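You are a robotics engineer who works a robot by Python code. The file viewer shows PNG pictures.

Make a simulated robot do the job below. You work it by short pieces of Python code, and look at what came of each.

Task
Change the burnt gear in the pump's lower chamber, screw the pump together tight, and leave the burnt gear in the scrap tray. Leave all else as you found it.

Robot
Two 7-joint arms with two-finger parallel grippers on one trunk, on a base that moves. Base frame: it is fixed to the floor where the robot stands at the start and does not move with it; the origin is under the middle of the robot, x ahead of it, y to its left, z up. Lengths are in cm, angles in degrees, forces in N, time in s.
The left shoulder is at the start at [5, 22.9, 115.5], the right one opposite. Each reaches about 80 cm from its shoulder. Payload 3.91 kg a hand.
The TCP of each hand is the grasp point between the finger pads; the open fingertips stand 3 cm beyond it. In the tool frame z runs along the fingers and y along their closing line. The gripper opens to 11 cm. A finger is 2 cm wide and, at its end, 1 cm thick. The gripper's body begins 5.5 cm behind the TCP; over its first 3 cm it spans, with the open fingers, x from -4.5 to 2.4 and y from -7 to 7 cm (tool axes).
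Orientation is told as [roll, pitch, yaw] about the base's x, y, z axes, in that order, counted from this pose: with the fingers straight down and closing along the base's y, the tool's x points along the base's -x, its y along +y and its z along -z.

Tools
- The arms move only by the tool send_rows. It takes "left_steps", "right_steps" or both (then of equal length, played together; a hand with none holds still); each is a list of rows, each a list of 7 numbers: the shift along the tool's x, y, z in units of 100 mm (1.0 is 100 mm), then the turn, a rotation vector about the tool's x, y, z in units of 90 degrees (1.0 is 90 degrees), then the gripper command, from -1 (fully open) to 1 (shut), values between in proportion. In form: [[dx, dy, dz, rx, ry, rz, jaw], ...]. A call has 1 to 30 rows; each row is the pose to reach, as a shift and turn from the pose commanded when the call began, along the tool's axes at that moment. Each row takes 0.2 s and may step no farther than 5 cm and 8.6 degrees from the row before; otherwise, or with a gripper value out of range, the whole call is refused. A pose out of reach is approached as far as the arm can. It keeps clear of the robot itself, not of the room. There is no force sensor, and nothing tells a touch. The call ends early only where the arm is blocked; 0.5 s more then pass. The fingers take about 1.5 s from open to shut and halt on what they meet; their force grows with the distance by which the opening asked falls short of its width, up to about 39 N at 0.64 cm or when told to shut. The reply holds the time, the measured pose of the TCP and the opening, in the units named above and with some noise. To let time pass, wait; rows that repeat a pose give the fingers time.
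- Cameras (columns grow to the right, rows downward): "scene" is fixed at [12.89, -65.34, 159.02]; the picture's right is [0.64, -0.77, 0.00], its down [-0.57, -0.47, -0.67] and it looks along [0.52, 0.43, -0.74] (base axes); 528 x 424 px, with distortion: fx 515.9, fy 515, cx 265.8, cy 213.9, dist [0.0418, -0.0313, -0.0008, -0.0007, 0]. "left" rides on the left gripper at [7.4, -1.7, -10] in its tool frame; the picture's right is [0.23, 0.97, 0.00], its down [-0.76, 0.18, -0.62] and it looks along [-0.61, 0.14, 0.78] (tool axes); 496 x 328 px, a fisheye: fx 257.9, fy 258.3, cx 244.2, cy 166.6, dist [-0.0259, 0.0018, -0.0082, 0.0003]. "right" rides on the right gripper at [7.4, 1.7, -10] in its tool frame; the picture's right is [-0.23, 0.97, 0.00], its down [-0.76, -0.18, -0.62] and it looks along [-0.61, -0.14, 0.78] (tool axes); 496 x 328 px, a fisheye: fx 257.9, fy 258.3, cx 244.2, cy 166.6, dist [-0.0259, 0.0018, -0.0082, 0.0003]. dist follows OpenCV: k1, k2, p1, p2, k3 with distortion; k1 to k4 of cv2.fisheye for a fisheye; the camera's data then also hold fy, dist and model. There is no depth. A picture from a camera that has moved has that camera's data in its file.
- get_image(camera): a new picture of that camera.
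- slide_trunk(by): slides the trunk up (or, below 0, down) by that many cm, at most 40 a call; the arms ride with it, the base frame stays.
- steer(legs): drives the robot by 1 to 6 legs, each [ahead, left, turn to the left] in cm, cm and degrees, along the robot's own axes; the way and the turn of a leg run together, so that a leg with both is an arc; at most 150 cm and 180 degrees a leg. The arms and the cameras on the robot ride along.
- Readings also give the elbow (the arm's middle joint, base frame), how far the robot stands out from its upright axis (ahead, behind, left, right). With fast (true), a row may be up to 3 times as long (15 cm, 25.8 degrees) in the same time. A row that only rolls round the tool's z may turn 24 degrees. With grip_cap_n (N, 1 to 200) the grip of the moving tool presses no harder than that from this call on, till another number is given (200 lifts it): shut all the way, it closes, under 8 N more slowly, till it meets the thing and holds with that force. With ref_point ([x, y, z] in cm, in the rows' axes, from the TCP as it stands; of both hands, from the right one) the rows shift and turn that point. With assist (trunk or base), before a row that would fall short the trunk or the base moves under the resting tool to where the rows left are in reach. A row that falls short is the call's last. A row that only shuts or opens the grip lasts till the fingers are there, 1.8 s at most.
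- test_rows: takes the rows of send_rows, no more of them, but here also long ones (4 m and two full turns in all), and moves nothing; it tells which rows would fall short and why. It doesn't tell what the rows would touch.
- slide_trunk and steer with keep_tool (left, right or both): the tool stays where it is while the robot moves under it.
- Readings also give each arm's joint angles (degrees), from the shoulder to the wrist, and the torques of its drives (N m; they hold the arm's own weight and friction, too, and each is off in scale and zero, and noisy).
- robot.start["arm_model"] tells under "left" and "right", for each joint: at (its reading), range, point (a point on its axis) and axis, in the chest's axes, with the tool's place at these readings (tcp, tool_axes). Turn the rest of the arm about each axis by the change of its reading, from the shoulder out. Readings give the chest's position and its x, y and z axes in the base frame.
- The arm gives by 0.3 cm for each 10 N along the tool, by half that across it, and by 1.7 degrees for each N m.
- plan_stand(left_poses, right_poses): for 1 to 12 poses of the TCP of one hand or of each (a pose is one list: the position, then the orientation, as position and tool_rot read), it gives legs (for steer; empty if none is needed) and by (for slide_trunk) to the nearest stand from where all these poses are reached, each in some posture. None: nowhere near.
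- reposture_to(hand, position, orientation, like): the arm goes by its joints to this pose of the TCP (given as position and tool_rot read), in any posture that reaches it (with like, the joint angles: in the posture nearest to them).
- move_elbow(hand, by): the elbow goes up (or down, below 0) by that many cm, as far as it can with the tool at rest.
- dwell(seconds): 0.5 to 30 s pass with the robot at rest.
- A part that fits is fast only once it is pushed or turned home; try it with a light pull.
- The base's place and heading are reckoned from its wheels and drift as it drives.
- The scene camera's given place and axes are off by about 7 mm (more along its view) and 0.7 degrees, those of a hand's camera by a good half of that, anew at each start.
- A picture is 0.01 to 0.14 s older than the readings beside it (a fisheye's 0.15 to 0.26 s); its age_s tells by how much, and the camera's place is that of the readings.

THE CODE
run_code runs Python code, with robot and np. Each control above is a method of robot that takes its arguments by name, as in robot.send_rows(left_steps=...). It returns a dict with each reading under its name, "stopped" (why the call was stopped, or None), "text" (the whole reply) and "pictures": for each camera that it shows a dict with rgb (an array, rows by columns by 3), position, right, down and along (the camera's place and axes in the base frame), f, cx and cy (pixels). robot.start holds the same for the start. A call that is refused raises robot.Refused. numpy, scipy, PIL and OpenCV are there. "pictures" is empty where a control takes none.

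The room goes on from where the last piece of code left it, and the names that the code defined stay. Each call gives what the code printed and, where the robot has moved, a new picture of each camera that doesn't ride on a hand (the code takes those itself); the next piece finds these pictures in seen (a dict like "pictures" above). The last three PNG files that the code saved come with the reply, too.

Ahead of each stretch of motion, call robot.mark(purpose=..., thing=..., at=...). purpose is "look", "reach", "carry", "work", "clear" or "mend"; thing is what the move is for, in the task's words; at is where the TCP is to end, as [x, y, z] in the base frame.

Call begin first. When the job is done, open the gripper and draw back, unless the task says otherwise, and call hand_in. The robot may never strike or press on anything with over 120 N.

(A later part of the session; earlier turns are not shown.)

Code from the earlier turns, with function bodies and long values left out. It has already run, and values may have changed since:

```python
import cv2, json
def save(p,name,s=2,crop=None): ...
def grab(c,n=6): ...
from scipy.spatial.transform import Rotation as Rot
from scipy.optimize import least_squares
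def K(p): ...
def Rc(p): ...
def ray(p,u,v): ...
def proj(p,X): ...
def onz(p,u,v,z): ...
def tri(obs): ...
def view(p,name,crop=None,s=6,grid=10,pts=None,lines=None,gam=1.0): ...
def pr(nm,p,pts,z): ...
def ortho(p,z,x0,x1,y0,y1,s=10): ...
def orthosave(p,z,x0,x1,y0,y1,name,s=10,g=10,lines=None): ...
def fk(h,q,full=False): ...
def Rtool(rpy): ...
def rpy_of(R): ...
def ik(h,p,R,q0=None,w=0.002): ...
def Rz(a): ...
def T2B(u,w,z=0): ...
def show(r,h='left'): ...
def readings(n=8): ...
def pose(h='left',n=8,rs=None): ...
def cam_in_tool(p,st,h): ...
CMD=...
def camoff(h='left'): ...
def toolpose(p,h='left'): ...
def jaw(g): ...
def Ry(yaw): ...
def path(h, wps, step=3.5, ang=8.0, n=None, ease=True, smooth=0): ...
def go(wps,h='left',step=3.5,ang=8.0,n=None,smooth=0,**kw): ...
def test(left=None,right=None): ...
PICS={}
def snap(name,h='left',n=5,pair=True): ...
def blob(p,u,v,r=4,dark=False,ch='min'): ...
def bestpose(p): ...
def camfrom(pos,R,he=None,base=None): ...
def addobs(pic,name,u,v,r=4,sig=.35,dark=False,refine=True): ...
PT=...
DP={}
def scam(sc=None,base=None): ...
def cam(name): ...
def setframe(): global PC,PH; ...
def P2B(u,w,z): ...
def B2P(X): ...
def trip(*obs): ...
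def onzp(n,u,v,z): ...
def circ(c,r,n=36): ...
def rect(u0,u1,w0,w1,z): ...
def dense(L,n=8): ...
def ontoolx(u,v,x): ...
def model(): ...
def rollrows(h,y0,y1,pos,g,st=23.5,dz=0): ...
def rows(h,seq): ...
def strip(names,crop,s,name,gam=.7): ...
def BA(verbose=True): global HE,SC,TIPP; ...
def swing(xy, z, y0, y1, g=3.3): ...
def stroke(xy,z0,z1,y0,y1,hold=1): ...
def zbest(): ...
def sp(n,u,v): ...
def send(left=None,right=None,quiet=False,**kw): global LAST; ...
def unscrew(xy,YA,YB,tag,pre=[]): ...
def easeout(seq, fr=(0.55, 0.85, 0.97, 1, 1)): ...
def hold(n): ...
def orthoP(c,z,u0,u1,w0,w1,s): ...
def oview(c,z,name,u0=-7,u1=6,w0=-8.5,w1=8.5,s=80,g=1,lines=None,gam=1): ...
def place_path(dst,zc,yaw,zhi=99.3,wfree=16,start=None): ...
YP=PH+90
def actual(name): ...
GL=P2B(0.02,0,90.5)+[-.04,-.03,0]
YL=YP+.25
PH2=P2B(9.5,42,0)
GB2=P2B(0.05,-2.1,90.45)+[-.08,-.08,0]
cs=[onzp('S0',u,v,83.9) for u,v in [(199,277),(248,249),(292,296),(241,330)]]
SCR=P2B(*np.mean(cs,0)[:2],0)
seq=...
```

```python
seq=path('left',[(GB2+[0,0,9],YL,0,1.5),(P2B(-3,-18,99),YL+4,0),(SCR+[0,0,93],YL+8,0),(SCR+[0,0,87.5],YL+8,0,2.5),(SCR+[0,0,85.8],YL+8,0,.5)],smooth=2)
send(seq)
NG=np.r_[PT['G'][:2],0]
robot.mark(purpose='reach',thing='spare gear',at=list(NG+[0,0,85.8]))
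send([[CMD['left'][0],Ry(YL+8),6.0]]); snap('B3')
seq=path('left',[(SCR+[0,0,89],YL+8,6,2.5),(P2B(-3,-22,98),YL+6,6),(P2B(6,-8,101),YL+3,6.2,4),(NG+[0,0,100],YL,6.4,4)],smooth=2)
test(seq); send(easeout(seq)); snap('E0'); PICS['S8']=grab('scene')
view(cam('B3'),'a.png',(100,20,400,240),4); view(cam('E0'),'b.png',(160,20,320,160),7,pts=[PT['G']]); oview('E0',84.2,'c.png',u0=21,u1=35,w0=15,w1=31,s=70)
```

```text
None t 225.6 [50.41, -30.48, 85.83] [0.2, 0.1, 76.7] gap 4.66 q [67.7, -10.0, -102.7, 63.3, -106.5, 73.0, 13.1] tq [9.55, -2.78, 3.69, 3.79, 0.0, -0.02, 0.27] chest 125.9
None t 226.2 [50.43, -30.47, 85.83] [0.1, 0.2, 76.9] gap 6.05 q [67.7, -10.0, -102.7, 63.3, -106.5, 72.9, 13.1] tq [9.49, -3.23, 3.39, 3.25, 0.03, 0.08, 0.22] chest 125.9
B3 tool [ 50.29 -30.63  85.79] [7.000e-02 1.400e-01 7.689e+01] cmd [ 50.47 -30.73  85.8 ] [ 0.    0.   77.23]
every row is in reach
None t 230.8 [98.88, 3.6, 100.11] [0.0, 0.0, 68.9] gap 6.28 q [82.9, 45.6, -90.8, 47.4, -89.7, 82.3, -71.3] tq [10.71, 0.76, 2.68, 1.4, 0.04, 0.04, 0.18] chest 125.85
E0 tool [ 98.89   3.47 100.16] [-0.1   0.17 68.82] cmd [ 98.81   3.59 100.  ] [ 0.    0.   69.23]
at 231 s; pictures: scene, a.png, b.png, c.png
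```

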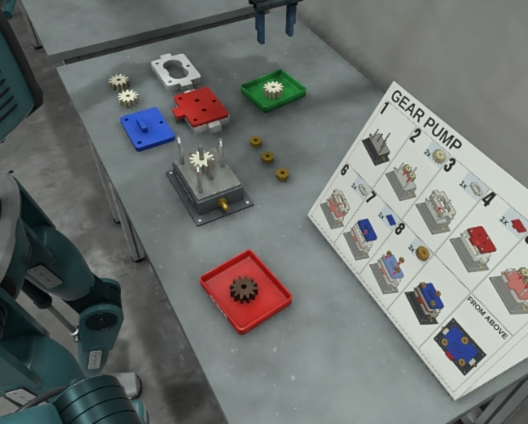

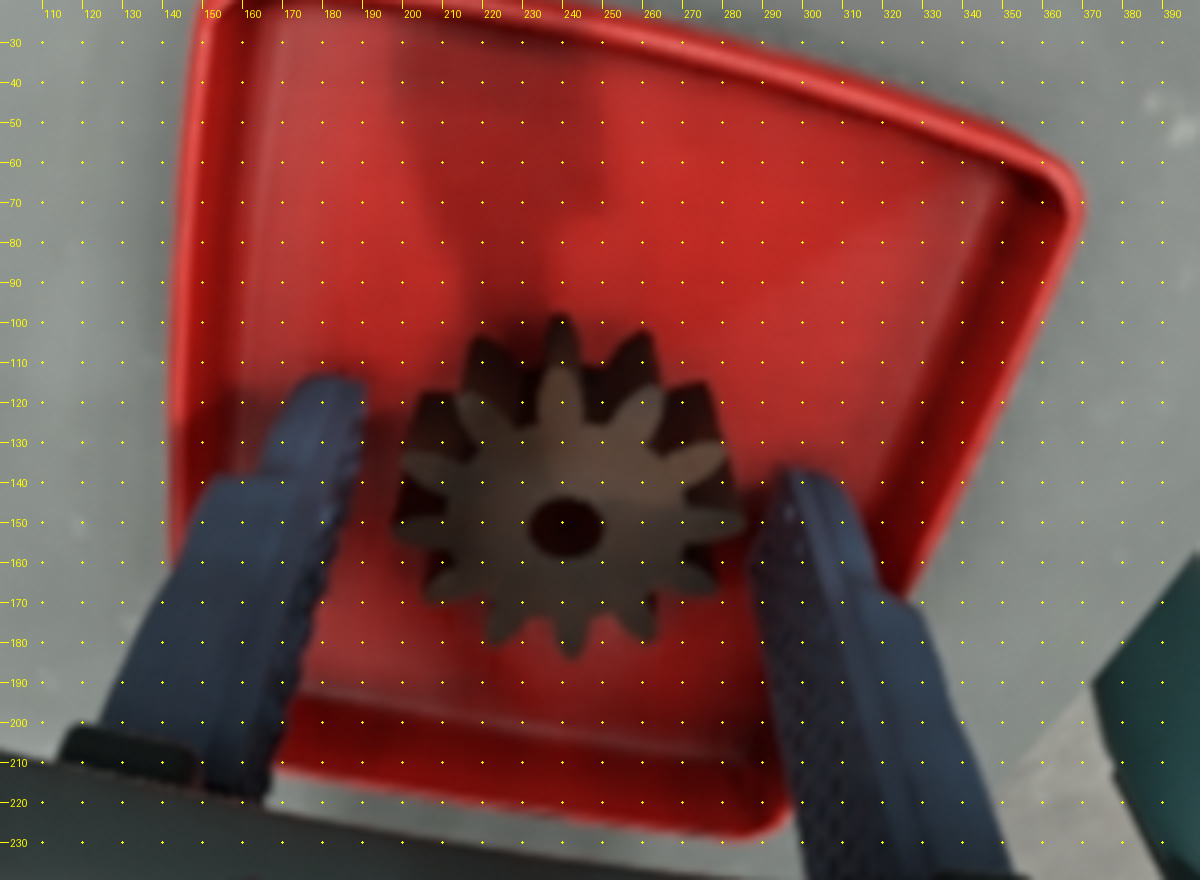

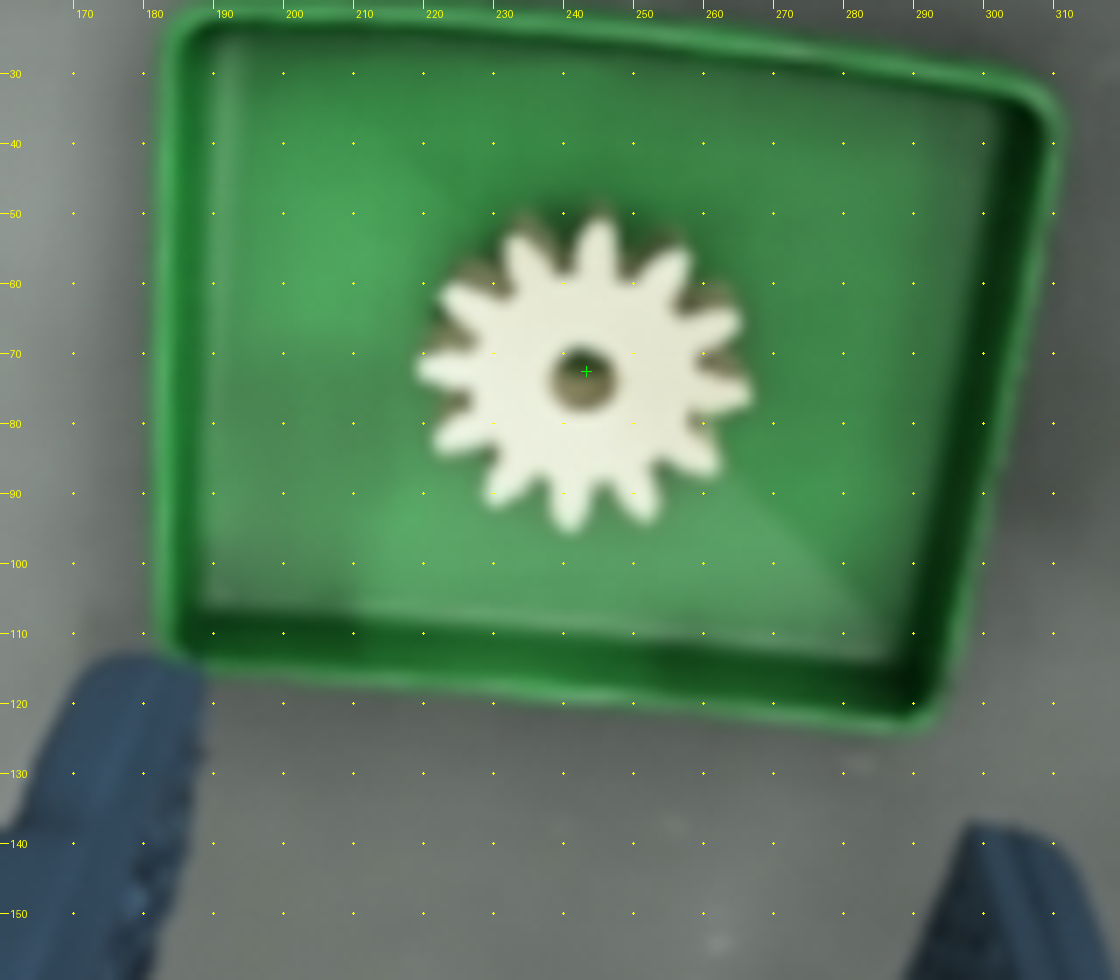

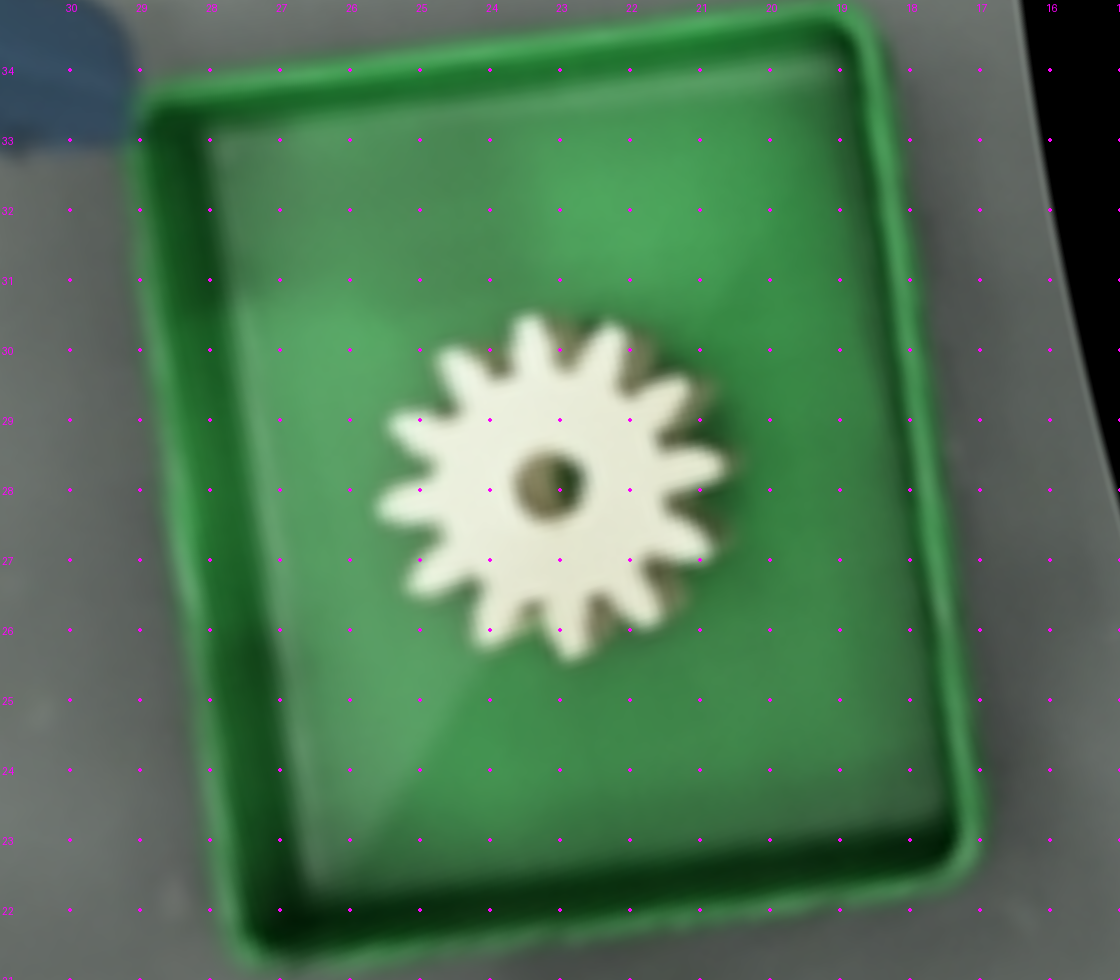

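```python
from scipy.ndimage import map_coordinates, gaussian_filter
def gear_outline(n=8):
    # (r,angle deg) of one tooth
    prof=[(1.66,-15),(1.66,-10.5),(1.9,-8.8),(2.15,-6.3),(2.42,-2.6),(2.44,0),(2.42,2.6),(2.15,6.3),(1.9,8.8),(1.66,10.5)]
    pts=[(r*np.cos(np.radians(a+30*k)),r*np.sin(np.radians(a+30*k))) for k in range(12) for r,a in prof]
    return np.array(pts+[pts[0]])
GO=gear_outline()
def gear_pts(u,w,ph,z,sc=1):
    q=np.c_[GO*sc,np.zeros(len(GO))]@Rz(ph).T+[u,w,z]; return q
def toB(q): return np.array(q)@Rz(PH).T+PC
def fitgear(c,u,w,ph,z,fitz=False,sel=None):
    if isinstance(c,str): c=cam(c)
    g=gaussian_filter(c['rgb'].astype(float)[...,0],.6)
    D=np.concatenate([np.linspace(GO[i],GO[i+1],3,endpoint=False) for i in range(len(GO)-1)])
    T=np.roll(D,-1,0)-np.roll(D,1,0); N=np.c_[T[:,1],-T[:,0]]; N/=np.linalg.norm(N,axis=1)[:,None]
    if sel is not None:
        m=sel(D@Rz(ph)[:2,:2].T); D=D[m]; N=N[m]
    def sc(x):
        zz=x[3] if fitz else z
        def s(Q):
            uv=proj(c,toB(np.c_[Q,np.zeros(len(Q))]@Rz(x[2]*10).T+[x[0],x[1],zz])); return map_coordinates(g,[uv[:,1],uv[:,0]],order=1)
        return -np.mean(np.tanh((s(D-.06*N)-s(D+.06*N))/40))
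    from scipy.optimize import minimize
    x0=np.array([u,w,ph/10]+([z] if fitz else []))
    r=minimize(sc,x0,method='Nelder-Mead',options=dict(initial_simplex=np.vstack([x0,x0+.08*np.eye(len(x0))]),xatol=1e-3,fatol=1e-5))
    x=r.x.copy(); x[2]*=10; return x.round(3),round(-r.fun,3)
x,q=fitgear('E0',28.05,23.13,7,84.15); print(x,q)
oview('E0',84.15,'c.png',u0=24,u1=32,w0=19,w1=27,s=90,lines=[gear_pts(*x,84.15)])
print(fitgear('G4',0,2.15,0,91.42),fitgear('G0',0,-2.1,15,91.42),fitgear('G0',0,2.1,0,91.42))
r=robot.slide_trunk(by=-9); LAST=r; show(r); snap('E1'); print(r['right_position'])
x1,q=fitgear('E1',*x,84.15); print(x1,q)
```

```text
[28.044 23.156  7.316] 0.796
(array([ 0.041,  2.165, -0.203]), np.float64(0.815)) (array([ 0.024, -2.117, 14.801]), np.float64(0.808)) (array([ 0.027,  2.142, -0.151]), np.float64(0.679))
None t 232.5 [98.88, 3.45, 91.26] [0.0, 0.0, 68.9] gap 6.28 q [83.9, 45.6, -92.8, 47.6, -88.4, 81.8, -71.2] tq [10.76, 0.09, 2.97, 0.9, 0.11, -0.02, 0.13] chest 116.87
E1 tool [98.91  3.36 91.19] [-0.19  0.07 68.79] cmd [ 98.81   3.59 100.  ] [ 0.    0.   69.23]
[17.64, -45.58, 87.96]
[27.995 23.082  7.304] 0.893
at 232 s; pictures: scene, c.png
```

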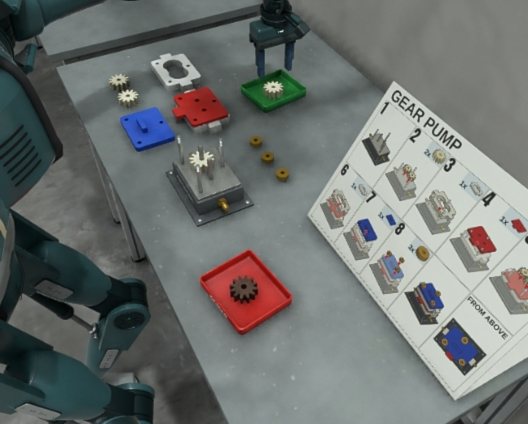

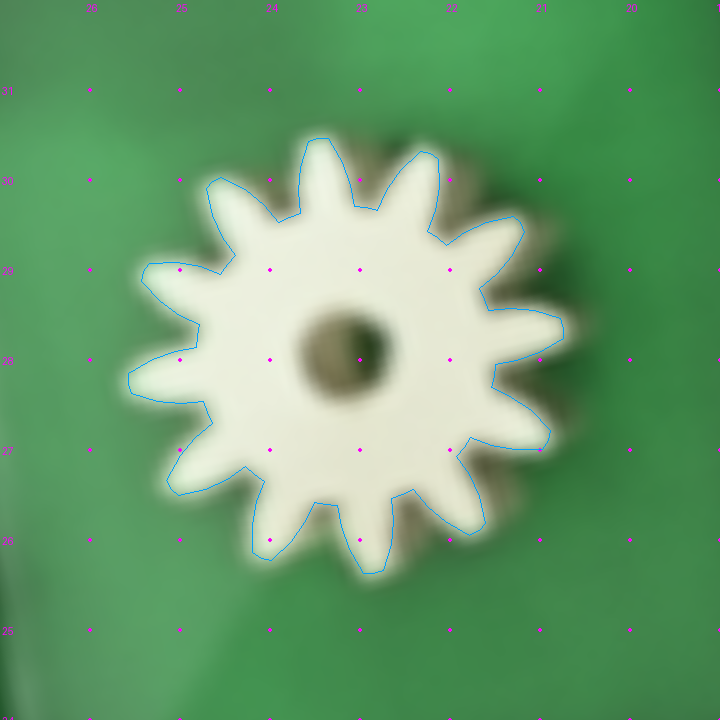

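```python
CMD['left'][0]=CMD['left'][0]-[0,0,8.9]
YN=YP-7.7+.35; GN=P2B(28.02,23.12,85.8)-[.08,-.12,0]
go([(GN+[0,0,1.8],YN,6.2,2),(GN,YN,5.8,.7)],quiet=True)
send([[GN,Ry(YN),0]]); snap('E2')
def inhand_gear(name,zt=1.65):
    # fit gear in the tool frame: returns x,y offset, phase, depth
    c=dict(camfrom(PC+[0,0,100],Ry(YP)),rgb=PICS[name]['rgb'])
    x,q=fitgear(c,0,0,15,100-zt,fitz=True); x2,q2=fitgear(c,0,0,15,100-zt)
    x[3]=100-x[3]; print(name,'u,w,ph,depth',x,q,'| fixed depth',x2,q2); return x2
for n in ['G2','G6','G3','E2']: inhand_gear(n)
view(cam('E2'),'a.png',(150,60,340,230),5)
```

```text
None t 234.8 [98.7, 3.61, 85.8] [0.0, 0.0, 61.2] gap 4.66 q [78.0, 43.3, -92.6, 43.4, -88.1, 76.2, -80.7] tq [10.37, 1.47, 2.81, 0.94, 0.07, 0.15, 0.2] chest 116.88
E2 tool [98.76  3.6  85.84] [-1.000e-02 -5.000e-02  6.127e+01] cmd [98.74  3.8  85.8 ] [ 0.    0.   61.63]
G2 u,w,ph,depth [ 1.5000e-02 -8.2000e-02  1.5092e+01  1.5070e+00] 0.62 | fixed depth [-5.0000e-03  8.0000e-03  1.5102e+01] 0.615
G6 u,w,ph,depth [ 5.0000e-03 -5.6000e-02  1.5265e+01  1.5610e+00] 0.758 | fixed depth [-8.0000e-03 -1.0000e-03  1.5193e+01] 0.756
G3 u,w,ph,depth [-0.024 -0.061 15.042  1.623] 0.828 | fixed depth [-0.028 -0.043 15.065] 0.828
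E2 u,w,ph,depth [ 1.5000e-02 -7.0000e-03  1.5017e+01  1.5020e+00] 0.849 | fixed depth [-3.0000e-03  9.5000e-02  1.4996e+01] 0.841
at 235 s; pictures: scene, a.png
```

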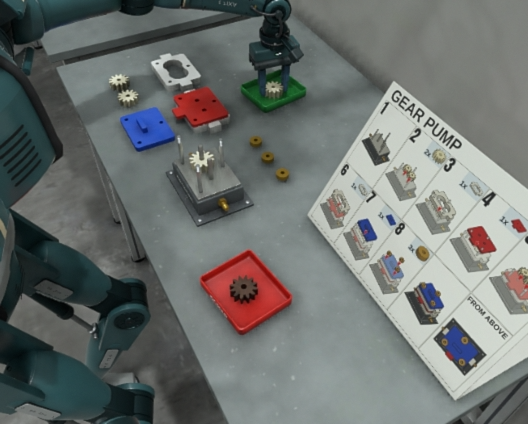

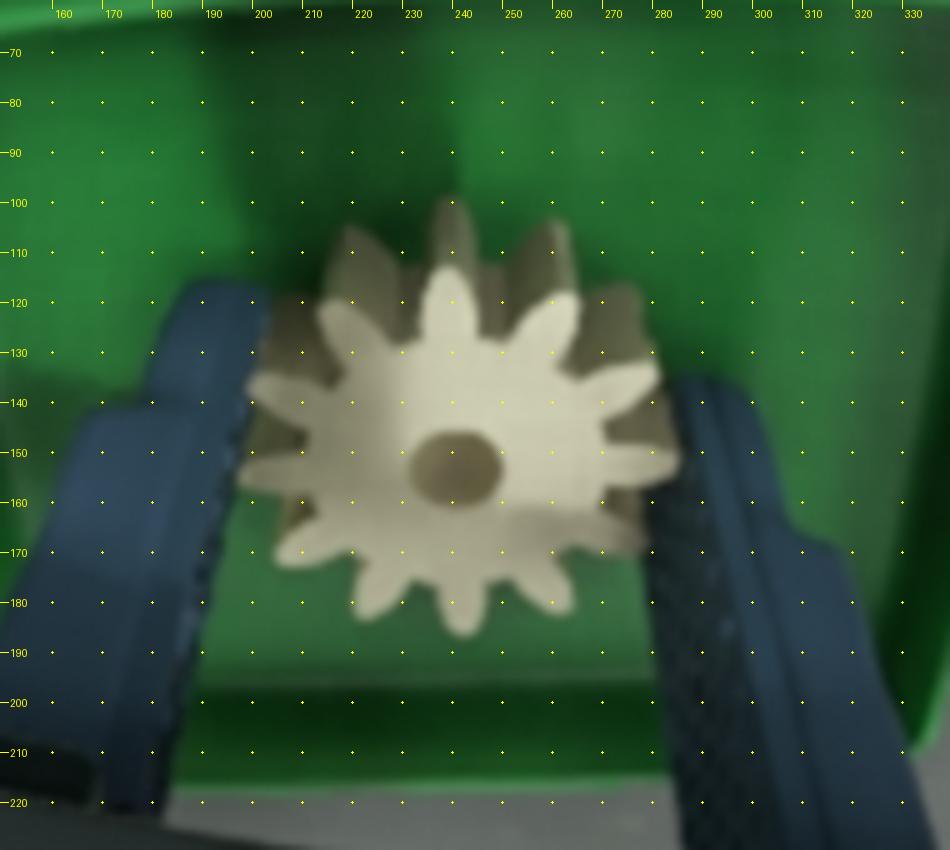

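```python
print('lower A from scene',fitgear('S8',0.05,2.15,0,88.85),'B0',fitgear('B0',0.05,2.15,0,88.85),'K0',fitgear('K0',0.05,2.15,0,88.85))
TB=P2B(0.05,-2.09,0)  # shaft B axis
robot.mark(purpose='carry',thing='spare gear',at=list(TB+[0,0,90.5]))
go([(GN+[0,0,1,],YN,0,.7),(GN+[0,0,4],YN,0,1.5)])
r=robot.slide_trunk(by=9); LAST=r; show(r); CMD['left'][0]=CMD['left'][0]+[0,0,9]
tgt=TB-Rz(PH)@[0,.08,0]-[.08,.1,0]
seq=path('left',[(P2B(12,6,99.8),YL,0),(tgt+[0,0,99.3],YL,0,3),(tgt+[0,0,96.2],YL,0,1.3)],smooth=1)
send(easeout(seq)); snap('E3')
view(cam('E3'),'a.png',(120,10,360,240),5,pts=[PT[k] for k in PT])
```

```text
lower A from scene (array([ 0.043,  2.061, -0.59 ]), np.float64(0.335)) B0 (array([0.088, 2.091, 0.486]), np.float64(0.523)) K0 (array([0.142, 2.11 , 0.163]), np.float64(0.693))
None t 236.8 [98.74, 3.71, 89.67] [0.0, 0.0, 61.2] gap 4.66 q [82.1, 45.7, -92.3, 47.6, -88.7, 80.4, -78.9] tq [10.88, 0.96, 2.73, 1.12, 0.05, 0.04, 0.26] chest 116.88
None t 238.6 [98.6, 3.62, 98.65] [0.0, 0.0, 61.2] gap 4.66 q [81.7, 45.6, -92.1, 47.4, -88.8, 80.1, -78.9] tq [11.08, 1.73, 3.15, 1.39, 0.01, 0.29, 0.27] chest 126.18
None t 242.3 [63.49, -9.98, 96.05] [-0.2, 0.0, 68.9] gap 4.66 q [78.6, 38.8, -98.2, 114.6, -104.9, 79.9, 4.7] tq [8.54, -0.25, 4.26, 3.13, 0.12, 0.13, 0.17] chest 126.13
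E3 tool [63.49 -9.95 96.06] [-0.13  0.15 68.92] cmd [63.56 -9.99 96.2 ] [ 0.    0.   69.23]
at 242 s; pictures: scene, a.png
```

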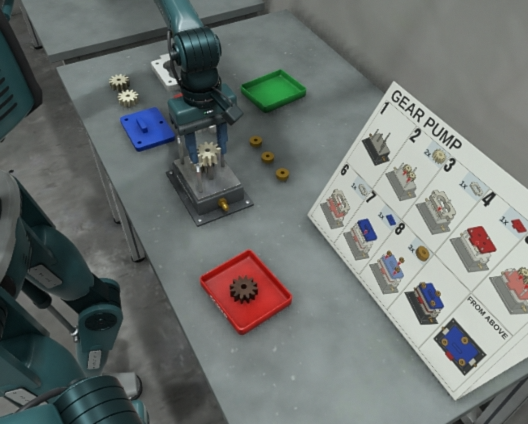

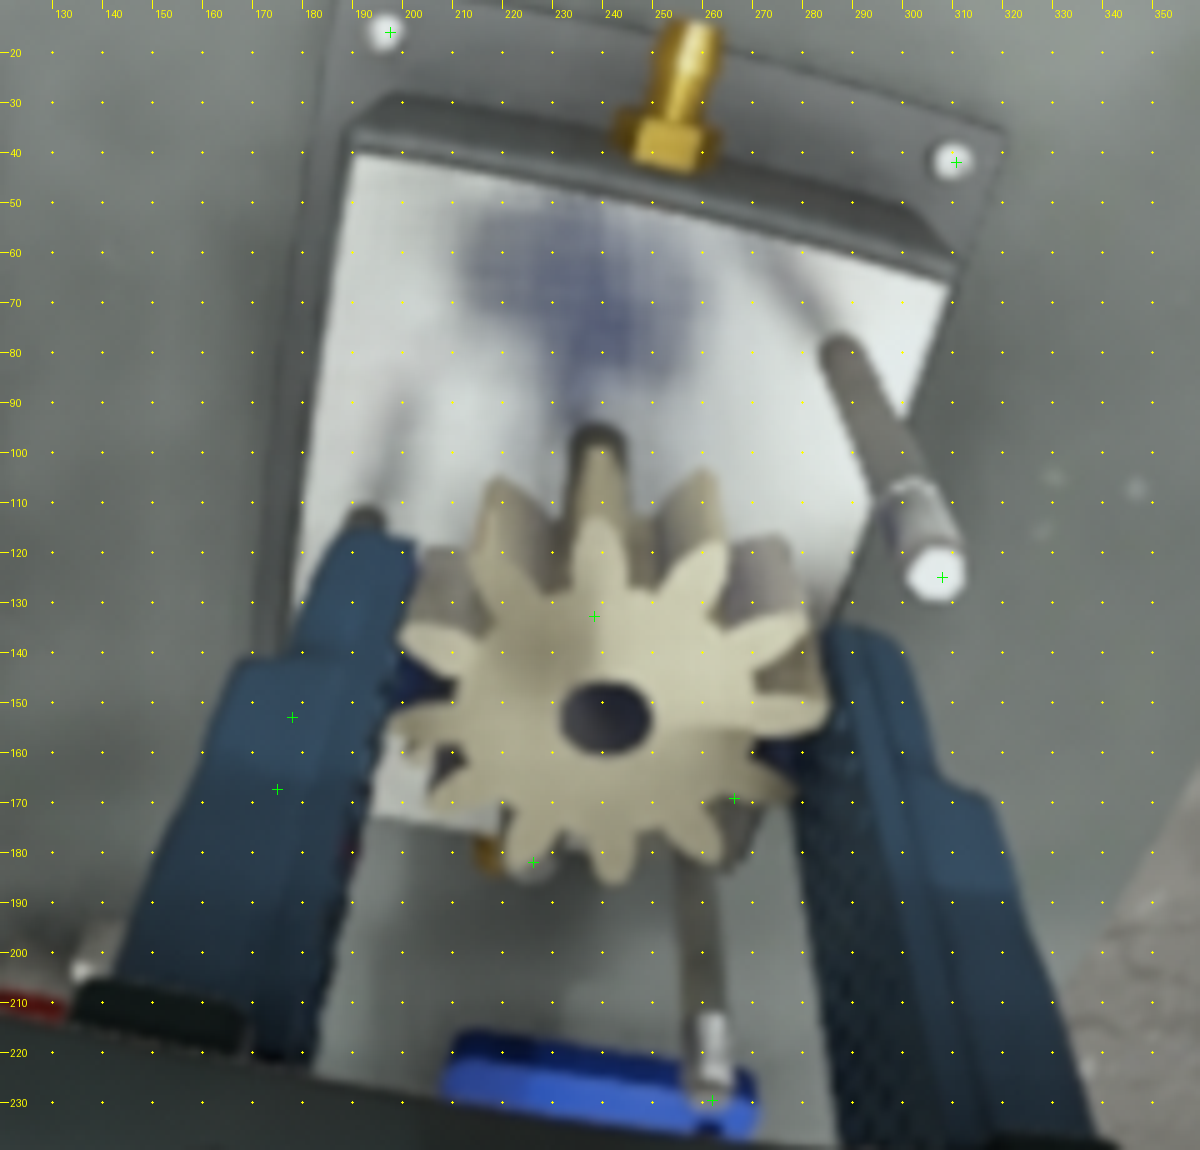

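```python
def locate(name,feats,pri=(.08,.08,.06,.07,.07,.15),verbose=True):
    # feats: name -> radius (auto blob) or (u,v)
    p=PICS[name]; a,R=bestpose(p); DP.pop(name,None); c=cam(name); X=[];U=[]
    for k,r in feats.items():
        uv=r if isinstance(r,tuple) else blob(p,*proj(c,PT[k])[0],r)
        X.append(PT[k]); U.append(uv)
    def f(d):
        c=camfrom(a+d[:3],Rot.from_rotvec(np.radians(d[3:])).as_matrix()@R); return np.r_[((proj(c,X)-U)/.3).ravel(),d/pri]
    s=least_squares(f,np.zeros(6)); DP[name]=s.x; pa,Ra=actual(name)
    if verbose: print(name,'res',(s.fun[:-6]*.3).round(1),'d',s.x.round(2),'P-frame',B2P(pa).round(3),'rpy',(rpy_of(Rz(-PH)@Ra)).round(2),'off',(pa-p['cmd'][0]).round(2))
    return pa,Ra
def gear_axis(name,ih,depth=3.6):
    pa,Ra=actual(name)
    loc=Ry(YP).T@Rz(PH)@np.array([ih[0],ih[1],-depth])
    return B2P(pa+Ra@loc).round(3)
locate('E3',dict(s1=5,s3=5,R=7)); ih=inhand_gear('E3',1.63); print(gear_axis('E3',ih))
locate('B2',dict(s1=5,s3=5,R=7)); locate('B1',dict(s1=6,s3=6,B=(238.7,194))); locate('G2',dict(s1=5,s3=5,R=7))
print(gear_axis('B1',[0,-.02]),B2P(PT['B']))
```

```text
E3 res [ 0.   0.   0.1 -0.  -0.   0. ] d [-0.05  0.05 -0.    0.    0.02 -0.05] P-frame [-0.129 -2.248 96.065] rpy [-1.40e-01  8.00e-02  8.99e+01] off [-0.11  0.09 -0.14]
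E3 u,w,ph,depth [8.0000e-03 2.5000e-02 1.5067e+01 1.5530e+00] 0.713 | fixed depth [-3.0000e-03  7.6000e-02  1.5045e+01] 0.711
[-0.122 -2.177 92.465]
B2 res [-0.1  0.1  0.2 -0.2 -0.1 -0. ] d [-0.07 -0.08 -0.05 -0.01  0.03 -0.1 ] P-frame [-0.121 -2.158 96.431] rpy [ 8.000e-02 -0.000e+00  9.001e+01] off [-0.1   0.09 -0.02]
B1 res [ 0.1  0.   0.  -0.  -0.   0. ] d [-0.09  0.02  0.03  0.    0.02 -0.06] P-frame [ 8.0000e-03 -2.0600e+00  9.0447e+01] rpy [-9.000e-02  1.000e-01  9.005e+01] off [ 0.06  0.13 -0.  ]
G2 res [-0.1  0.2  0.4  0.  -0.2 -0.2] d [-0.   -0.04 -0.12  0.03  0.02 -0.07] P-frame [-1.6000e-02 -2.1500e+00  9.6129e+01] rpy [ 0.09 -0.39 89.57] off [-0.05  0.03 -0.07]
[ 1.4000e-02 -2.0860e+00  8.6847e+01] [ 9.11550959e-02 -2.04970716e+00  9.20536180e+01]
at 242 s; pictures: none, as the robot has not moved
```

```python
def nudge(du,dw,dz,dyaw=0,n=2,holdn=2,**kw):
    p,R,g=CMD['left']; q=p+Rz(PH)@np.array([du,dw,dz]); R2=Rz(dyaw)@R
    return send(path('left',[(q,R2,g)],n=n)+[[q,R2,g]]*holdn,**kw)
nudge(.17,.11,-.2); snap('E4'); locate('E4',dict(s1=5,s3=5,R=7)); print(gear_axis('E4',ih))
```

```text
None t 243.2 [63.69, -9.99, 95.75] [-0.2, 0.0, 68.9] gap 4.66 q [78.3, 38.8, -98.3, 114.2, -105.1, 79.6, 4.3] tq [8.49, 0.65, 4.25, 3.54, 0.02, 0.16, 0.19] chest 126.13
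E4 tool [63.69 -9.88 95.83] [-3.000e-02 -1.000e-02  6.892e+01] cmd [63.76 -9.95 96.  ] [ 0.    0.   69.23]
E4 res [ 0.  -0.  -0.  -0.1  0.   0.1] d [-0.03 -0.    0.05 -0.02  0.01 -0.04] P-frame [ 7.9000e-02 -2.2130e+00  9.5832e+01] rpy [-1.10e-01  5.00e-02  8.99e+01] off [-0.11  0.01 -0.17]
[ 8.3000e-02 -2.1400e+00  9.2232e+01]
at 243 s; pictures: scene
```

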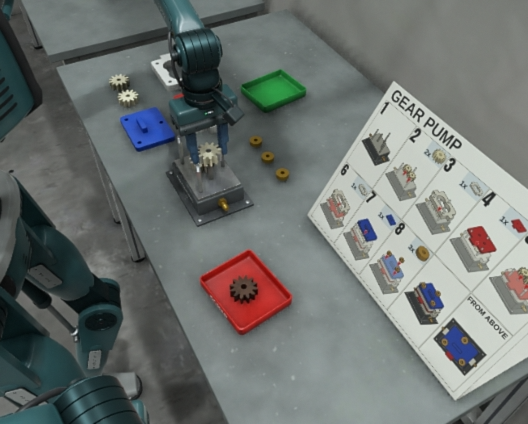

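```python
robot.mark(purpose='work',thing='spare gear',at=list(TB+[0,0,90.4]))
nudge(-.03,.05,-1.0,n=4,holdn=0)
if zbest()-CMD['left'][0][2]<.1:
    nudge(-.03,0,-2.0,n=4,holdn=0,quiet=True); nudge(0,0,-1.0,n=4,holdn=0)
snap('E5'); print(zbest()-CMD['left'][0][2])
view(cam('E5'),'a.png',(150,60,340,240),5)
```

```text
None t 244.5 [63.68, -9.77, 94.69] [-0.3, 0.0, 68.9] gap 4.66 q [77.2, 38.7, -99.0, 113.7, -106.6, 78.6, 4.4] tq [8.21, 0.14, 3.78, 3.7, 0.46, 0.12, 0.14] chest 126.13
None t 247.5 [63.65, -9.83, 91.98] [-0.3, 0.1, 68.9] gap 4.66 q [74.2, 37.7, -100.5, 111.2, -109.8, 76.1, 4.0] tq [7.62, 0.61, 3.19, 4.6, 0.45, 0.02, 0.22] chest 126.13
E5 tool [63.66 -9.81 92.  ] [-0.28  0.09 68.97] cmd [63.72 -9.88 92.  ] [ 0.    0.   69.23]
-0.02276687347364259
at 247 s; pictures: scene, a.png
```

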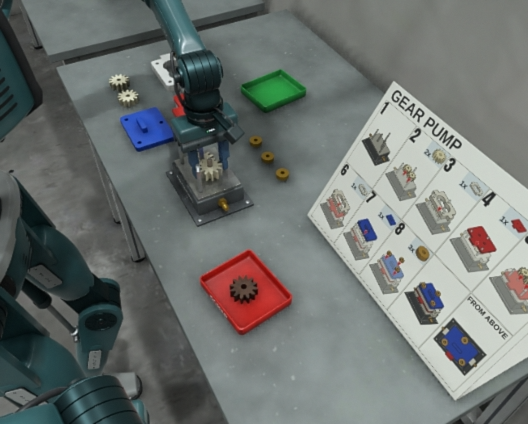

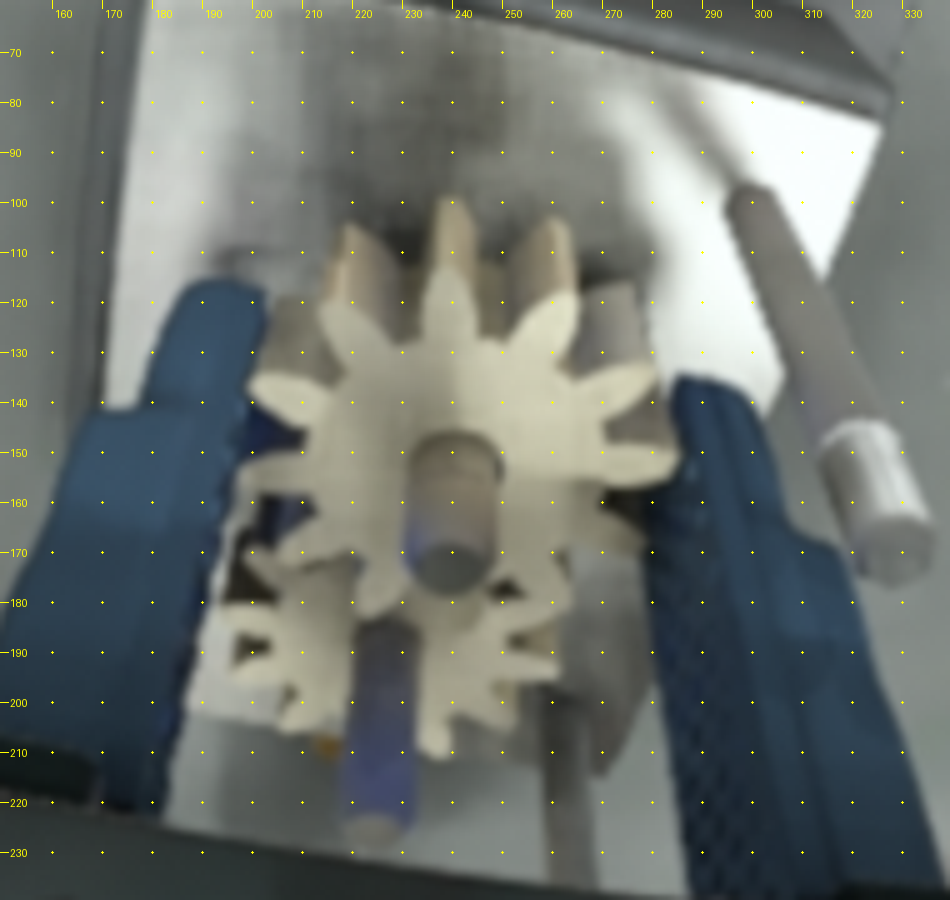

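```python
nudge(0,0,-1.9,n=5,holdn=1); snap('E6'); print(zbest()-CMD['left'][0][2])
locate('E6',dict(s1=6,s3=6),pri=(.08,.08,.06,.07,.07,.15))
view(cam('E6'),'a.png',(150,60,340,240),5)
```

```text
None t 248.7 [63.61, -9.92, 90.44] [-0.1, -0.1, 68.9] gap 4.66 q [72.6, 37.1, -101.3, 109.3, -111.1, 74.7, 3.3] tq [6.52, -0.55, 2.18, 2.84, 0.1, -0.31, 0.14] chest 126.03
E6 tool [63.69 -9.86 90.32] [-0.14  0.12 68.86] cmd [63.72 -9.88 90.1 ] [ 0.    0.   69.23]
0.2927602866043202
E6 res [ 0.1  0.1 -0.  -0. ] d [-0.04  0.02  0.03 -0.    0.01 -0.04] P-frame [ 2.600e-02 -2.148e+00  9.041e+01] rpy [-0.1   0.   89.87] off [-0.09  0.02  0.31]
at 249 s; pictures: scene, a.png
```

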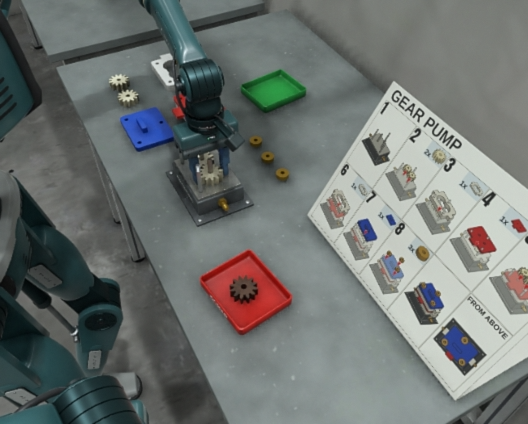

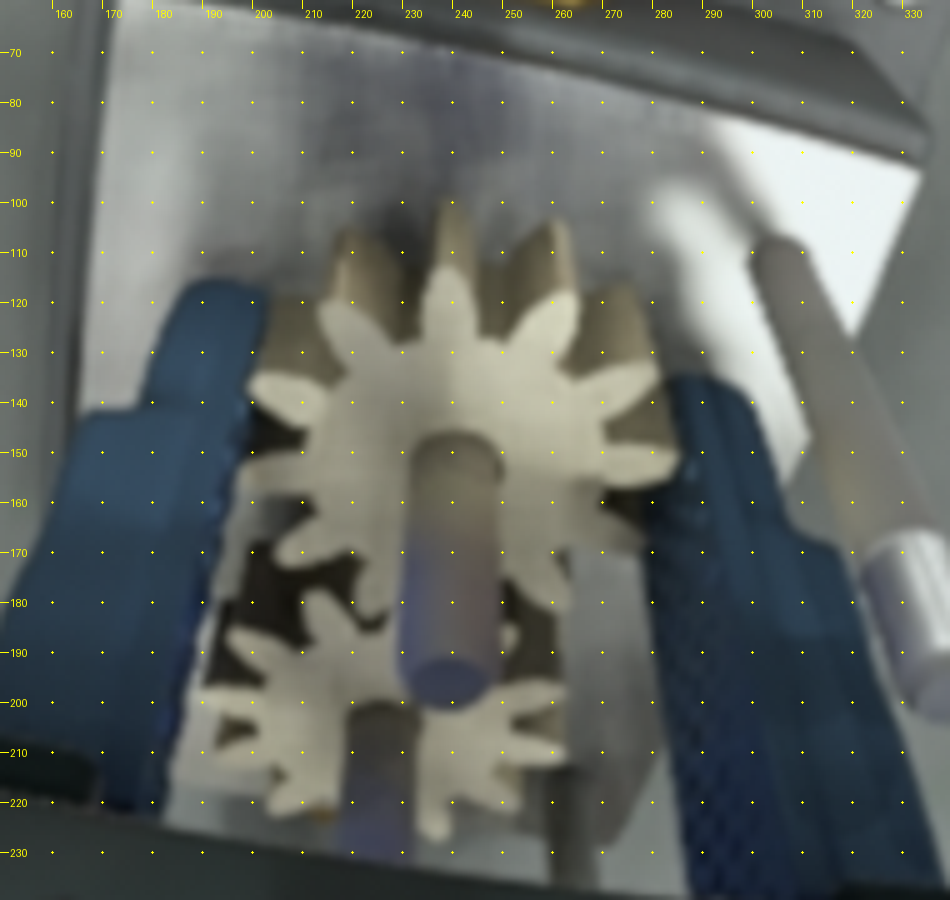

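```python
robot.mark(purpose='reach',thing='lower housing',at=list(PH2+[0,0,85.6]))
c=CMD['left'][0]
send([[c+[0,0,.35],Ry(YL),5.0],[c+[0,0,.35],Ry(YL),5.9]],quiet=True)
send(path('left',[(c+[0,0,2.5],YL,6,1.2),(c+[0,0,8],YL,6,2.5)]),quiet=True); snap('E7')
KP=np.r_[actual('K3')[0][:2],0]; print(KP)
seq=path('left',[(c+[0,0,9.8],YL,6.5,2),(P2B(5,18,99.5),YL,9),(KP+[0,0,94],YL,11),(KP+[0,0,89.5],YL,11,2.2)],smooth=2)
send(easeout(seq)); snap('K4')
view(cam('E7'),'a.png',(120,10,360,220),5); view(cam('K4'),'b.png',(100,0,380,240),4)
```

```text
E7 tool [63.84 -9.82 97.87] [-1.90e-01  3.00e-02  6.89e+01] cmd [63.72 -9.88 98.1 ] [ 0.    0.   69.23]
[88.50149061 27.9401789   0.        ]
None t 255.4 [88.62, 27.73, 89.42] [-0.1, 0.2, 68.8] gap 10.93 q [66.7, 84.5, -98.7, 80.7, -86.6, 58.1, -77.8] tq [4.6, 5.55, 3.16, 1.18, 0.0, 0.1, 0.25] chest 126.39
K4 tool [88.7  27.74 89.46] [-0.09  0.07 68.91] cmd [88.5  27.94 89.5 ] [ 0.    0.   69.23]
at 255 s; pictures: scene, a.png, b.png
```

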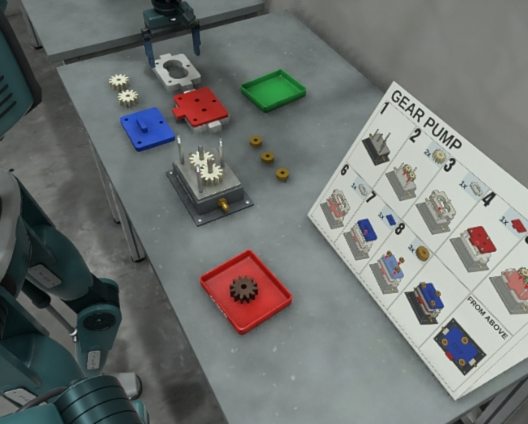

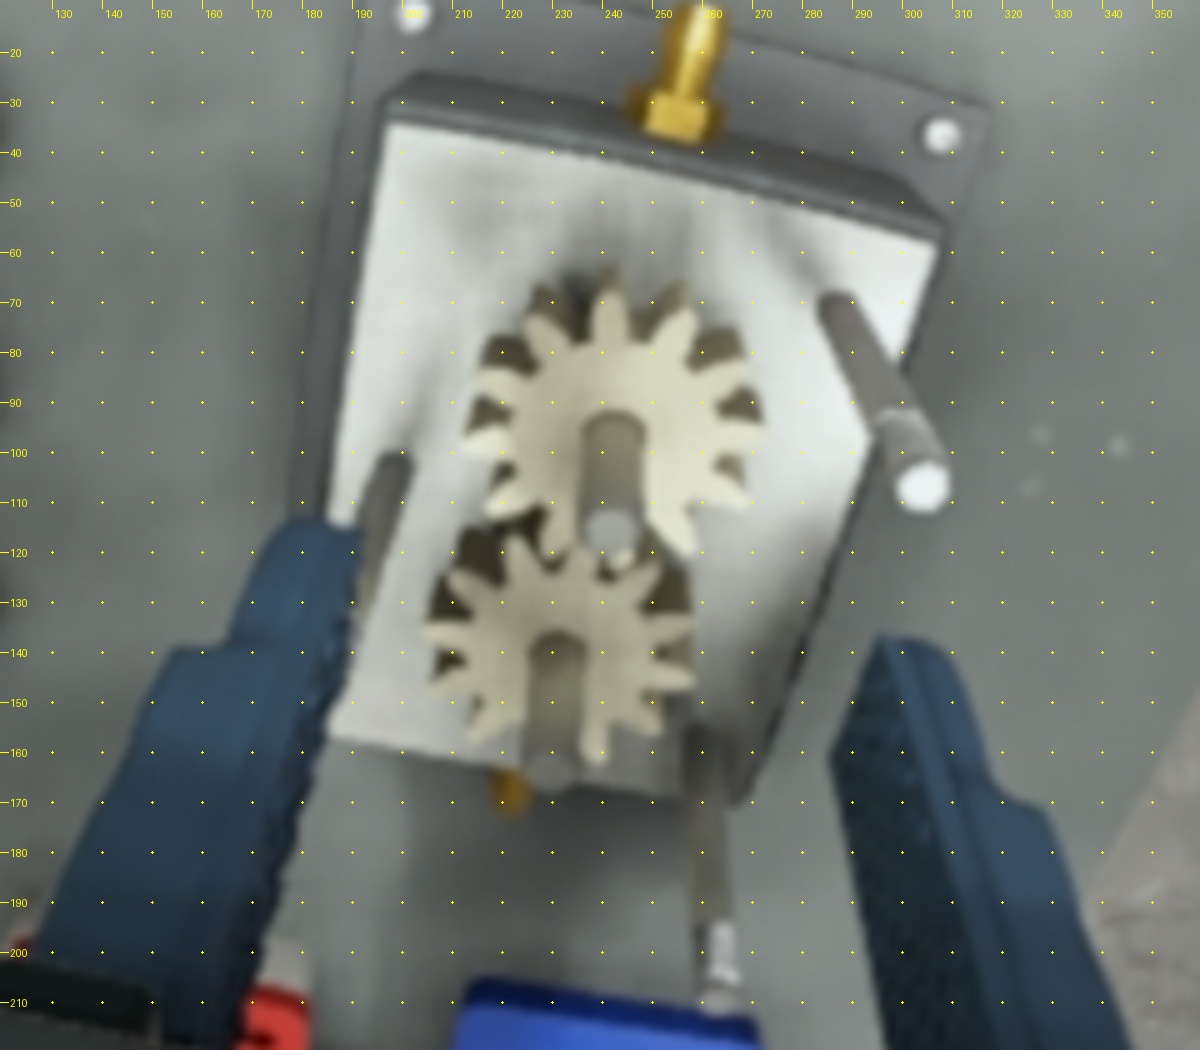

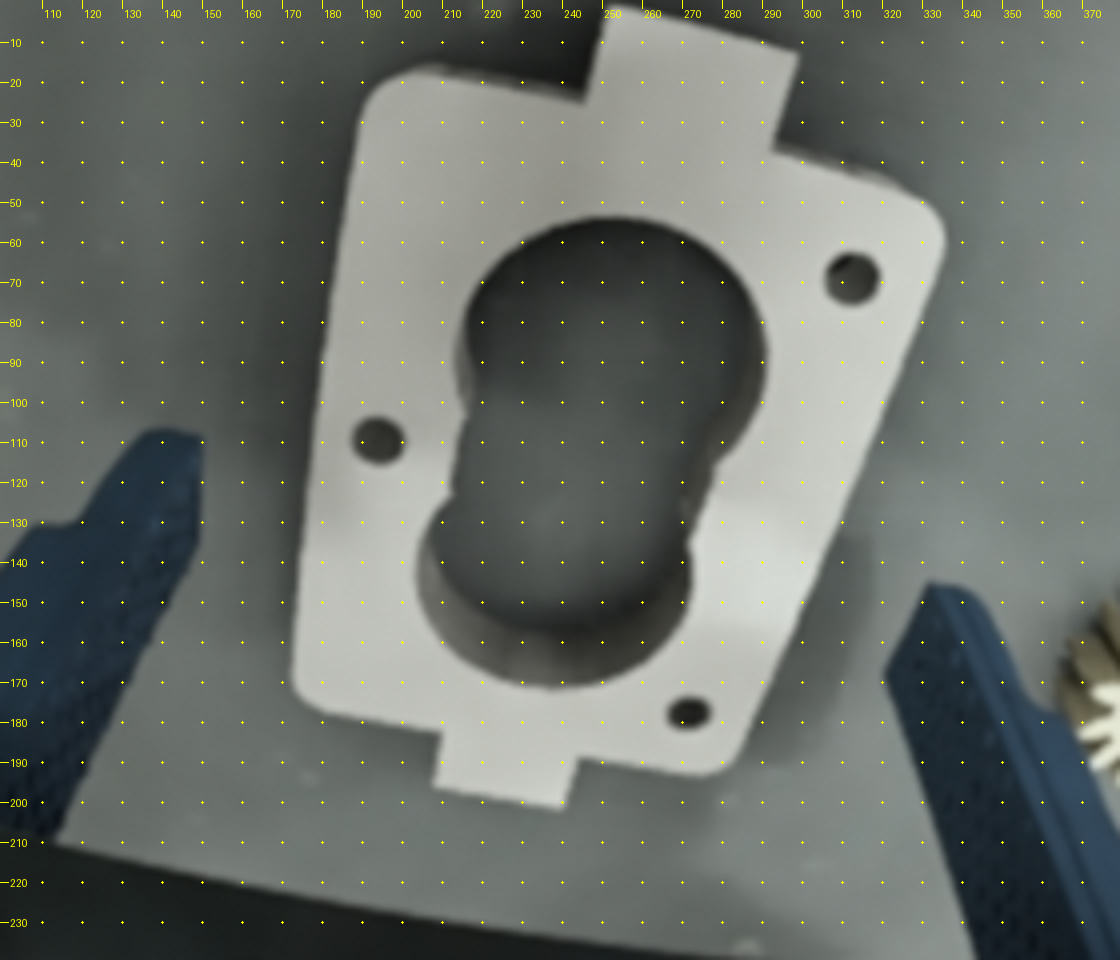

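```python
from scipy.ndimage import label, binary_fill_holes, zoom
def hole(p,u,v,r=12,chan=None):
    im=p['rgb'].astype(float); S=4
    for it in range(2):
        ys=v+np.arange(-r*S,r*S+1)/S; xs=u+np.arange(-r*S,r*S+1)/S; Y,X=np.meshgrid(ys,xs,indexing='ij')
        P3=np.stack([map_coordinates(im[...,k],[Y,X],order=1,mode='nearest') for k in range(3)],-1)
        rr=np.hypot(X-u,Y-v); bg=np.median(P3[(rr>r-1.5)&(rr<=r)],0)
        d=np.linalg.norm(P3-bg,axis=-1); th=.5*np.percentile(d[rr<r*.4],50)
        lab,n=label((d>th)&(rr<r)); k=np.bincount(lab[(rr<r*.4)&(lab>0)]).argmax(); m=binary_fill_holes(lab==k)
        m=cv2.fillConvexPoly(np.zeros(m.shape,np.uint8),cv2.convexHull(np.argwhere(m)[:,::-1].astype(np.int32)),1)>0
        u,v=X[m].mean(),Y[m].mean()
    return u,v
def plate_in_tool(name,depth,holes,yaw=None,du=0,fitz=True,rad=None,verbose=True):
    # pose of the plate's origin (pump centre) relative to the TCP, in pump axes, for a hand at nominal yaw
    yaw=YP if yaw is None else yaw
    c=camfrom(PC+[0,0,100],Ry(yaw)); H=np.array([[*B2P(PT[k])[:2],0] for k in holes])
    def mod(x): return toB(H@Rz(x[2]).T+[x[0],x[1],100-(x[3] if fitz else depth)])
    x0=np.array([du,0,0,depth]); uv0=proj(c,mod(x0)); d=np.linalg.norm(mod(x0)-c['position'],axis=1)
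    U=np.array([hole(PICS[name],u,v,r=rad or .72*258/dd) for (u,v),dd in zip(uv0,d)])
    s=least_squares(lambda x:np.r_[(proj(c,mod(x))-U).ravel()/.3,(x[3]-depth)/.1],x0)
    if verbose: print(name,'plate u,w,yaw,depth',s.x.round(3),'res',(s.fun[:-1]*.3).round(1),U.round(1).tolist())
    return s.x
np.set_printoptions(suppress=True)
for n in ['K2','K3','H2','H4']: plate_in_tool(n,1.68,'RFL')
x=plate_in_tool('K4',5.5,'RFL')
```

```text
K2 plate u,w,yaw,depth [-0.069 -0.076  0.216  1.796] res [-0.1  0.  -0.1 -0.2  0.2  0.2] [[327.0, 88.8], [178.7, 139.1], [273.5, 212.9]]
K3 plate u,w,yaw,depth [-0.07  -0.083  0.071  1.824] res [ 0.1 -0.1 -0.   0.  -0.   0.1] [[326.9, 88.8], [178.8, 138.4], [273.5, 212.8]]
H2 plate u,w,yaw,depth [-0.069 -0.108  0.361  1.652] res [-0.1  0.   0.  -0.1  0.   0.1] [[327.9, 89.1], [178.1, 140.1], [274.1, 214.3]]
H4 plate u,w,yaw,depth [-0.062 -0.119  0.348  1.686] res [ 0.  -0.   0.   0.1 -0.1 -0. ] [[327.6, 88.7], [178.1, 139.4], [274.1, 213.9]]
K4 plate u,w,yaw,depth [-0.307  0.001 -0.029  5.649] res [ 0.1 -0.1 -0.1  0.1 -0.   0.1] [[312.6, 69.2], [194.2, 109.6], [271.8, 177.8]]
at 255 s; pictures: none, as the robot has not moved
```

```python
c=CMD['left'][0]+Rz(PH)@np.array([-.24,.08,-3.83])
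go([(c+[0,0,1.5],YL,11,2.4),(c,YL,10.6,.75)],quiet=True)
send([[c,Ry(YL),0]]); snap('K5'); ihK=plate_in_tool('K5',1.8,'RFL')
tgt=P2B(-ihK[0],-ihK[1],0)+[.08,-.05,0]
robot.mark(purpose='carry',thing='lower housing',at=list(tgt+[0,0,90.6]))
seq=path('left',[(c+[0,0,1.5],YL,0,.8),(c+[0,0,8],YL,0,3),(P2B(4,18,100),YL,0),(tgt+[0,0,100],YL,0,3),(tgt+[0,0,98.4],YL,0,1.0)],smooth=2)
send(easeout(seq)); snap('K6')
view(cam('K6'),'b.png',(60,0,380,240),4,pts=[PT[k] for k in PT])
```

```text
None t 257.8 [88.32, 27.97, 85.65] [-0.4, -0.2, 69.0] gap 9.13 q [62.3, 80.9, -100.5, 76.6, -85.3, 52.0, -78.4] tq [5.29, 5.9, 3.43, 0.4, 0.0, 0.1, 0.31] chest 126.39
K5 tool [88.51 27.9  85.67] [-0.3  -0.17 69.02] cmd [88.31 28.1  85.67] [ 0.    0.   69.23]
K5 plate u,w,yaw,depth [-0.069 -0.102 -0.147  1.863] res [ 0.  -0.2  0.1  0.1 -0.1  0.2] [[327.1, 88.5], [178.8, 137.5], [273.3, 212.2]]
None t 262.9 [64.47, -7.82, 98.21] [-0.1, 0.1, 69.0] gap 9.13 q [75.3, 44.0, -91.0, 118.2, -104.7, 85.1, 1.9] tq [9.08, 0.75, 5.25, 3.86, 0.03, 0.1, 0.21] chest 126.21
K6 tool [64.66 -7.81 98.29] [-0.14  0.16 68.84] cmd [64.55 -7.83 98.4 ] [ 0.    0.   69.23]
at 263 s; pictures: scene, b.png
```

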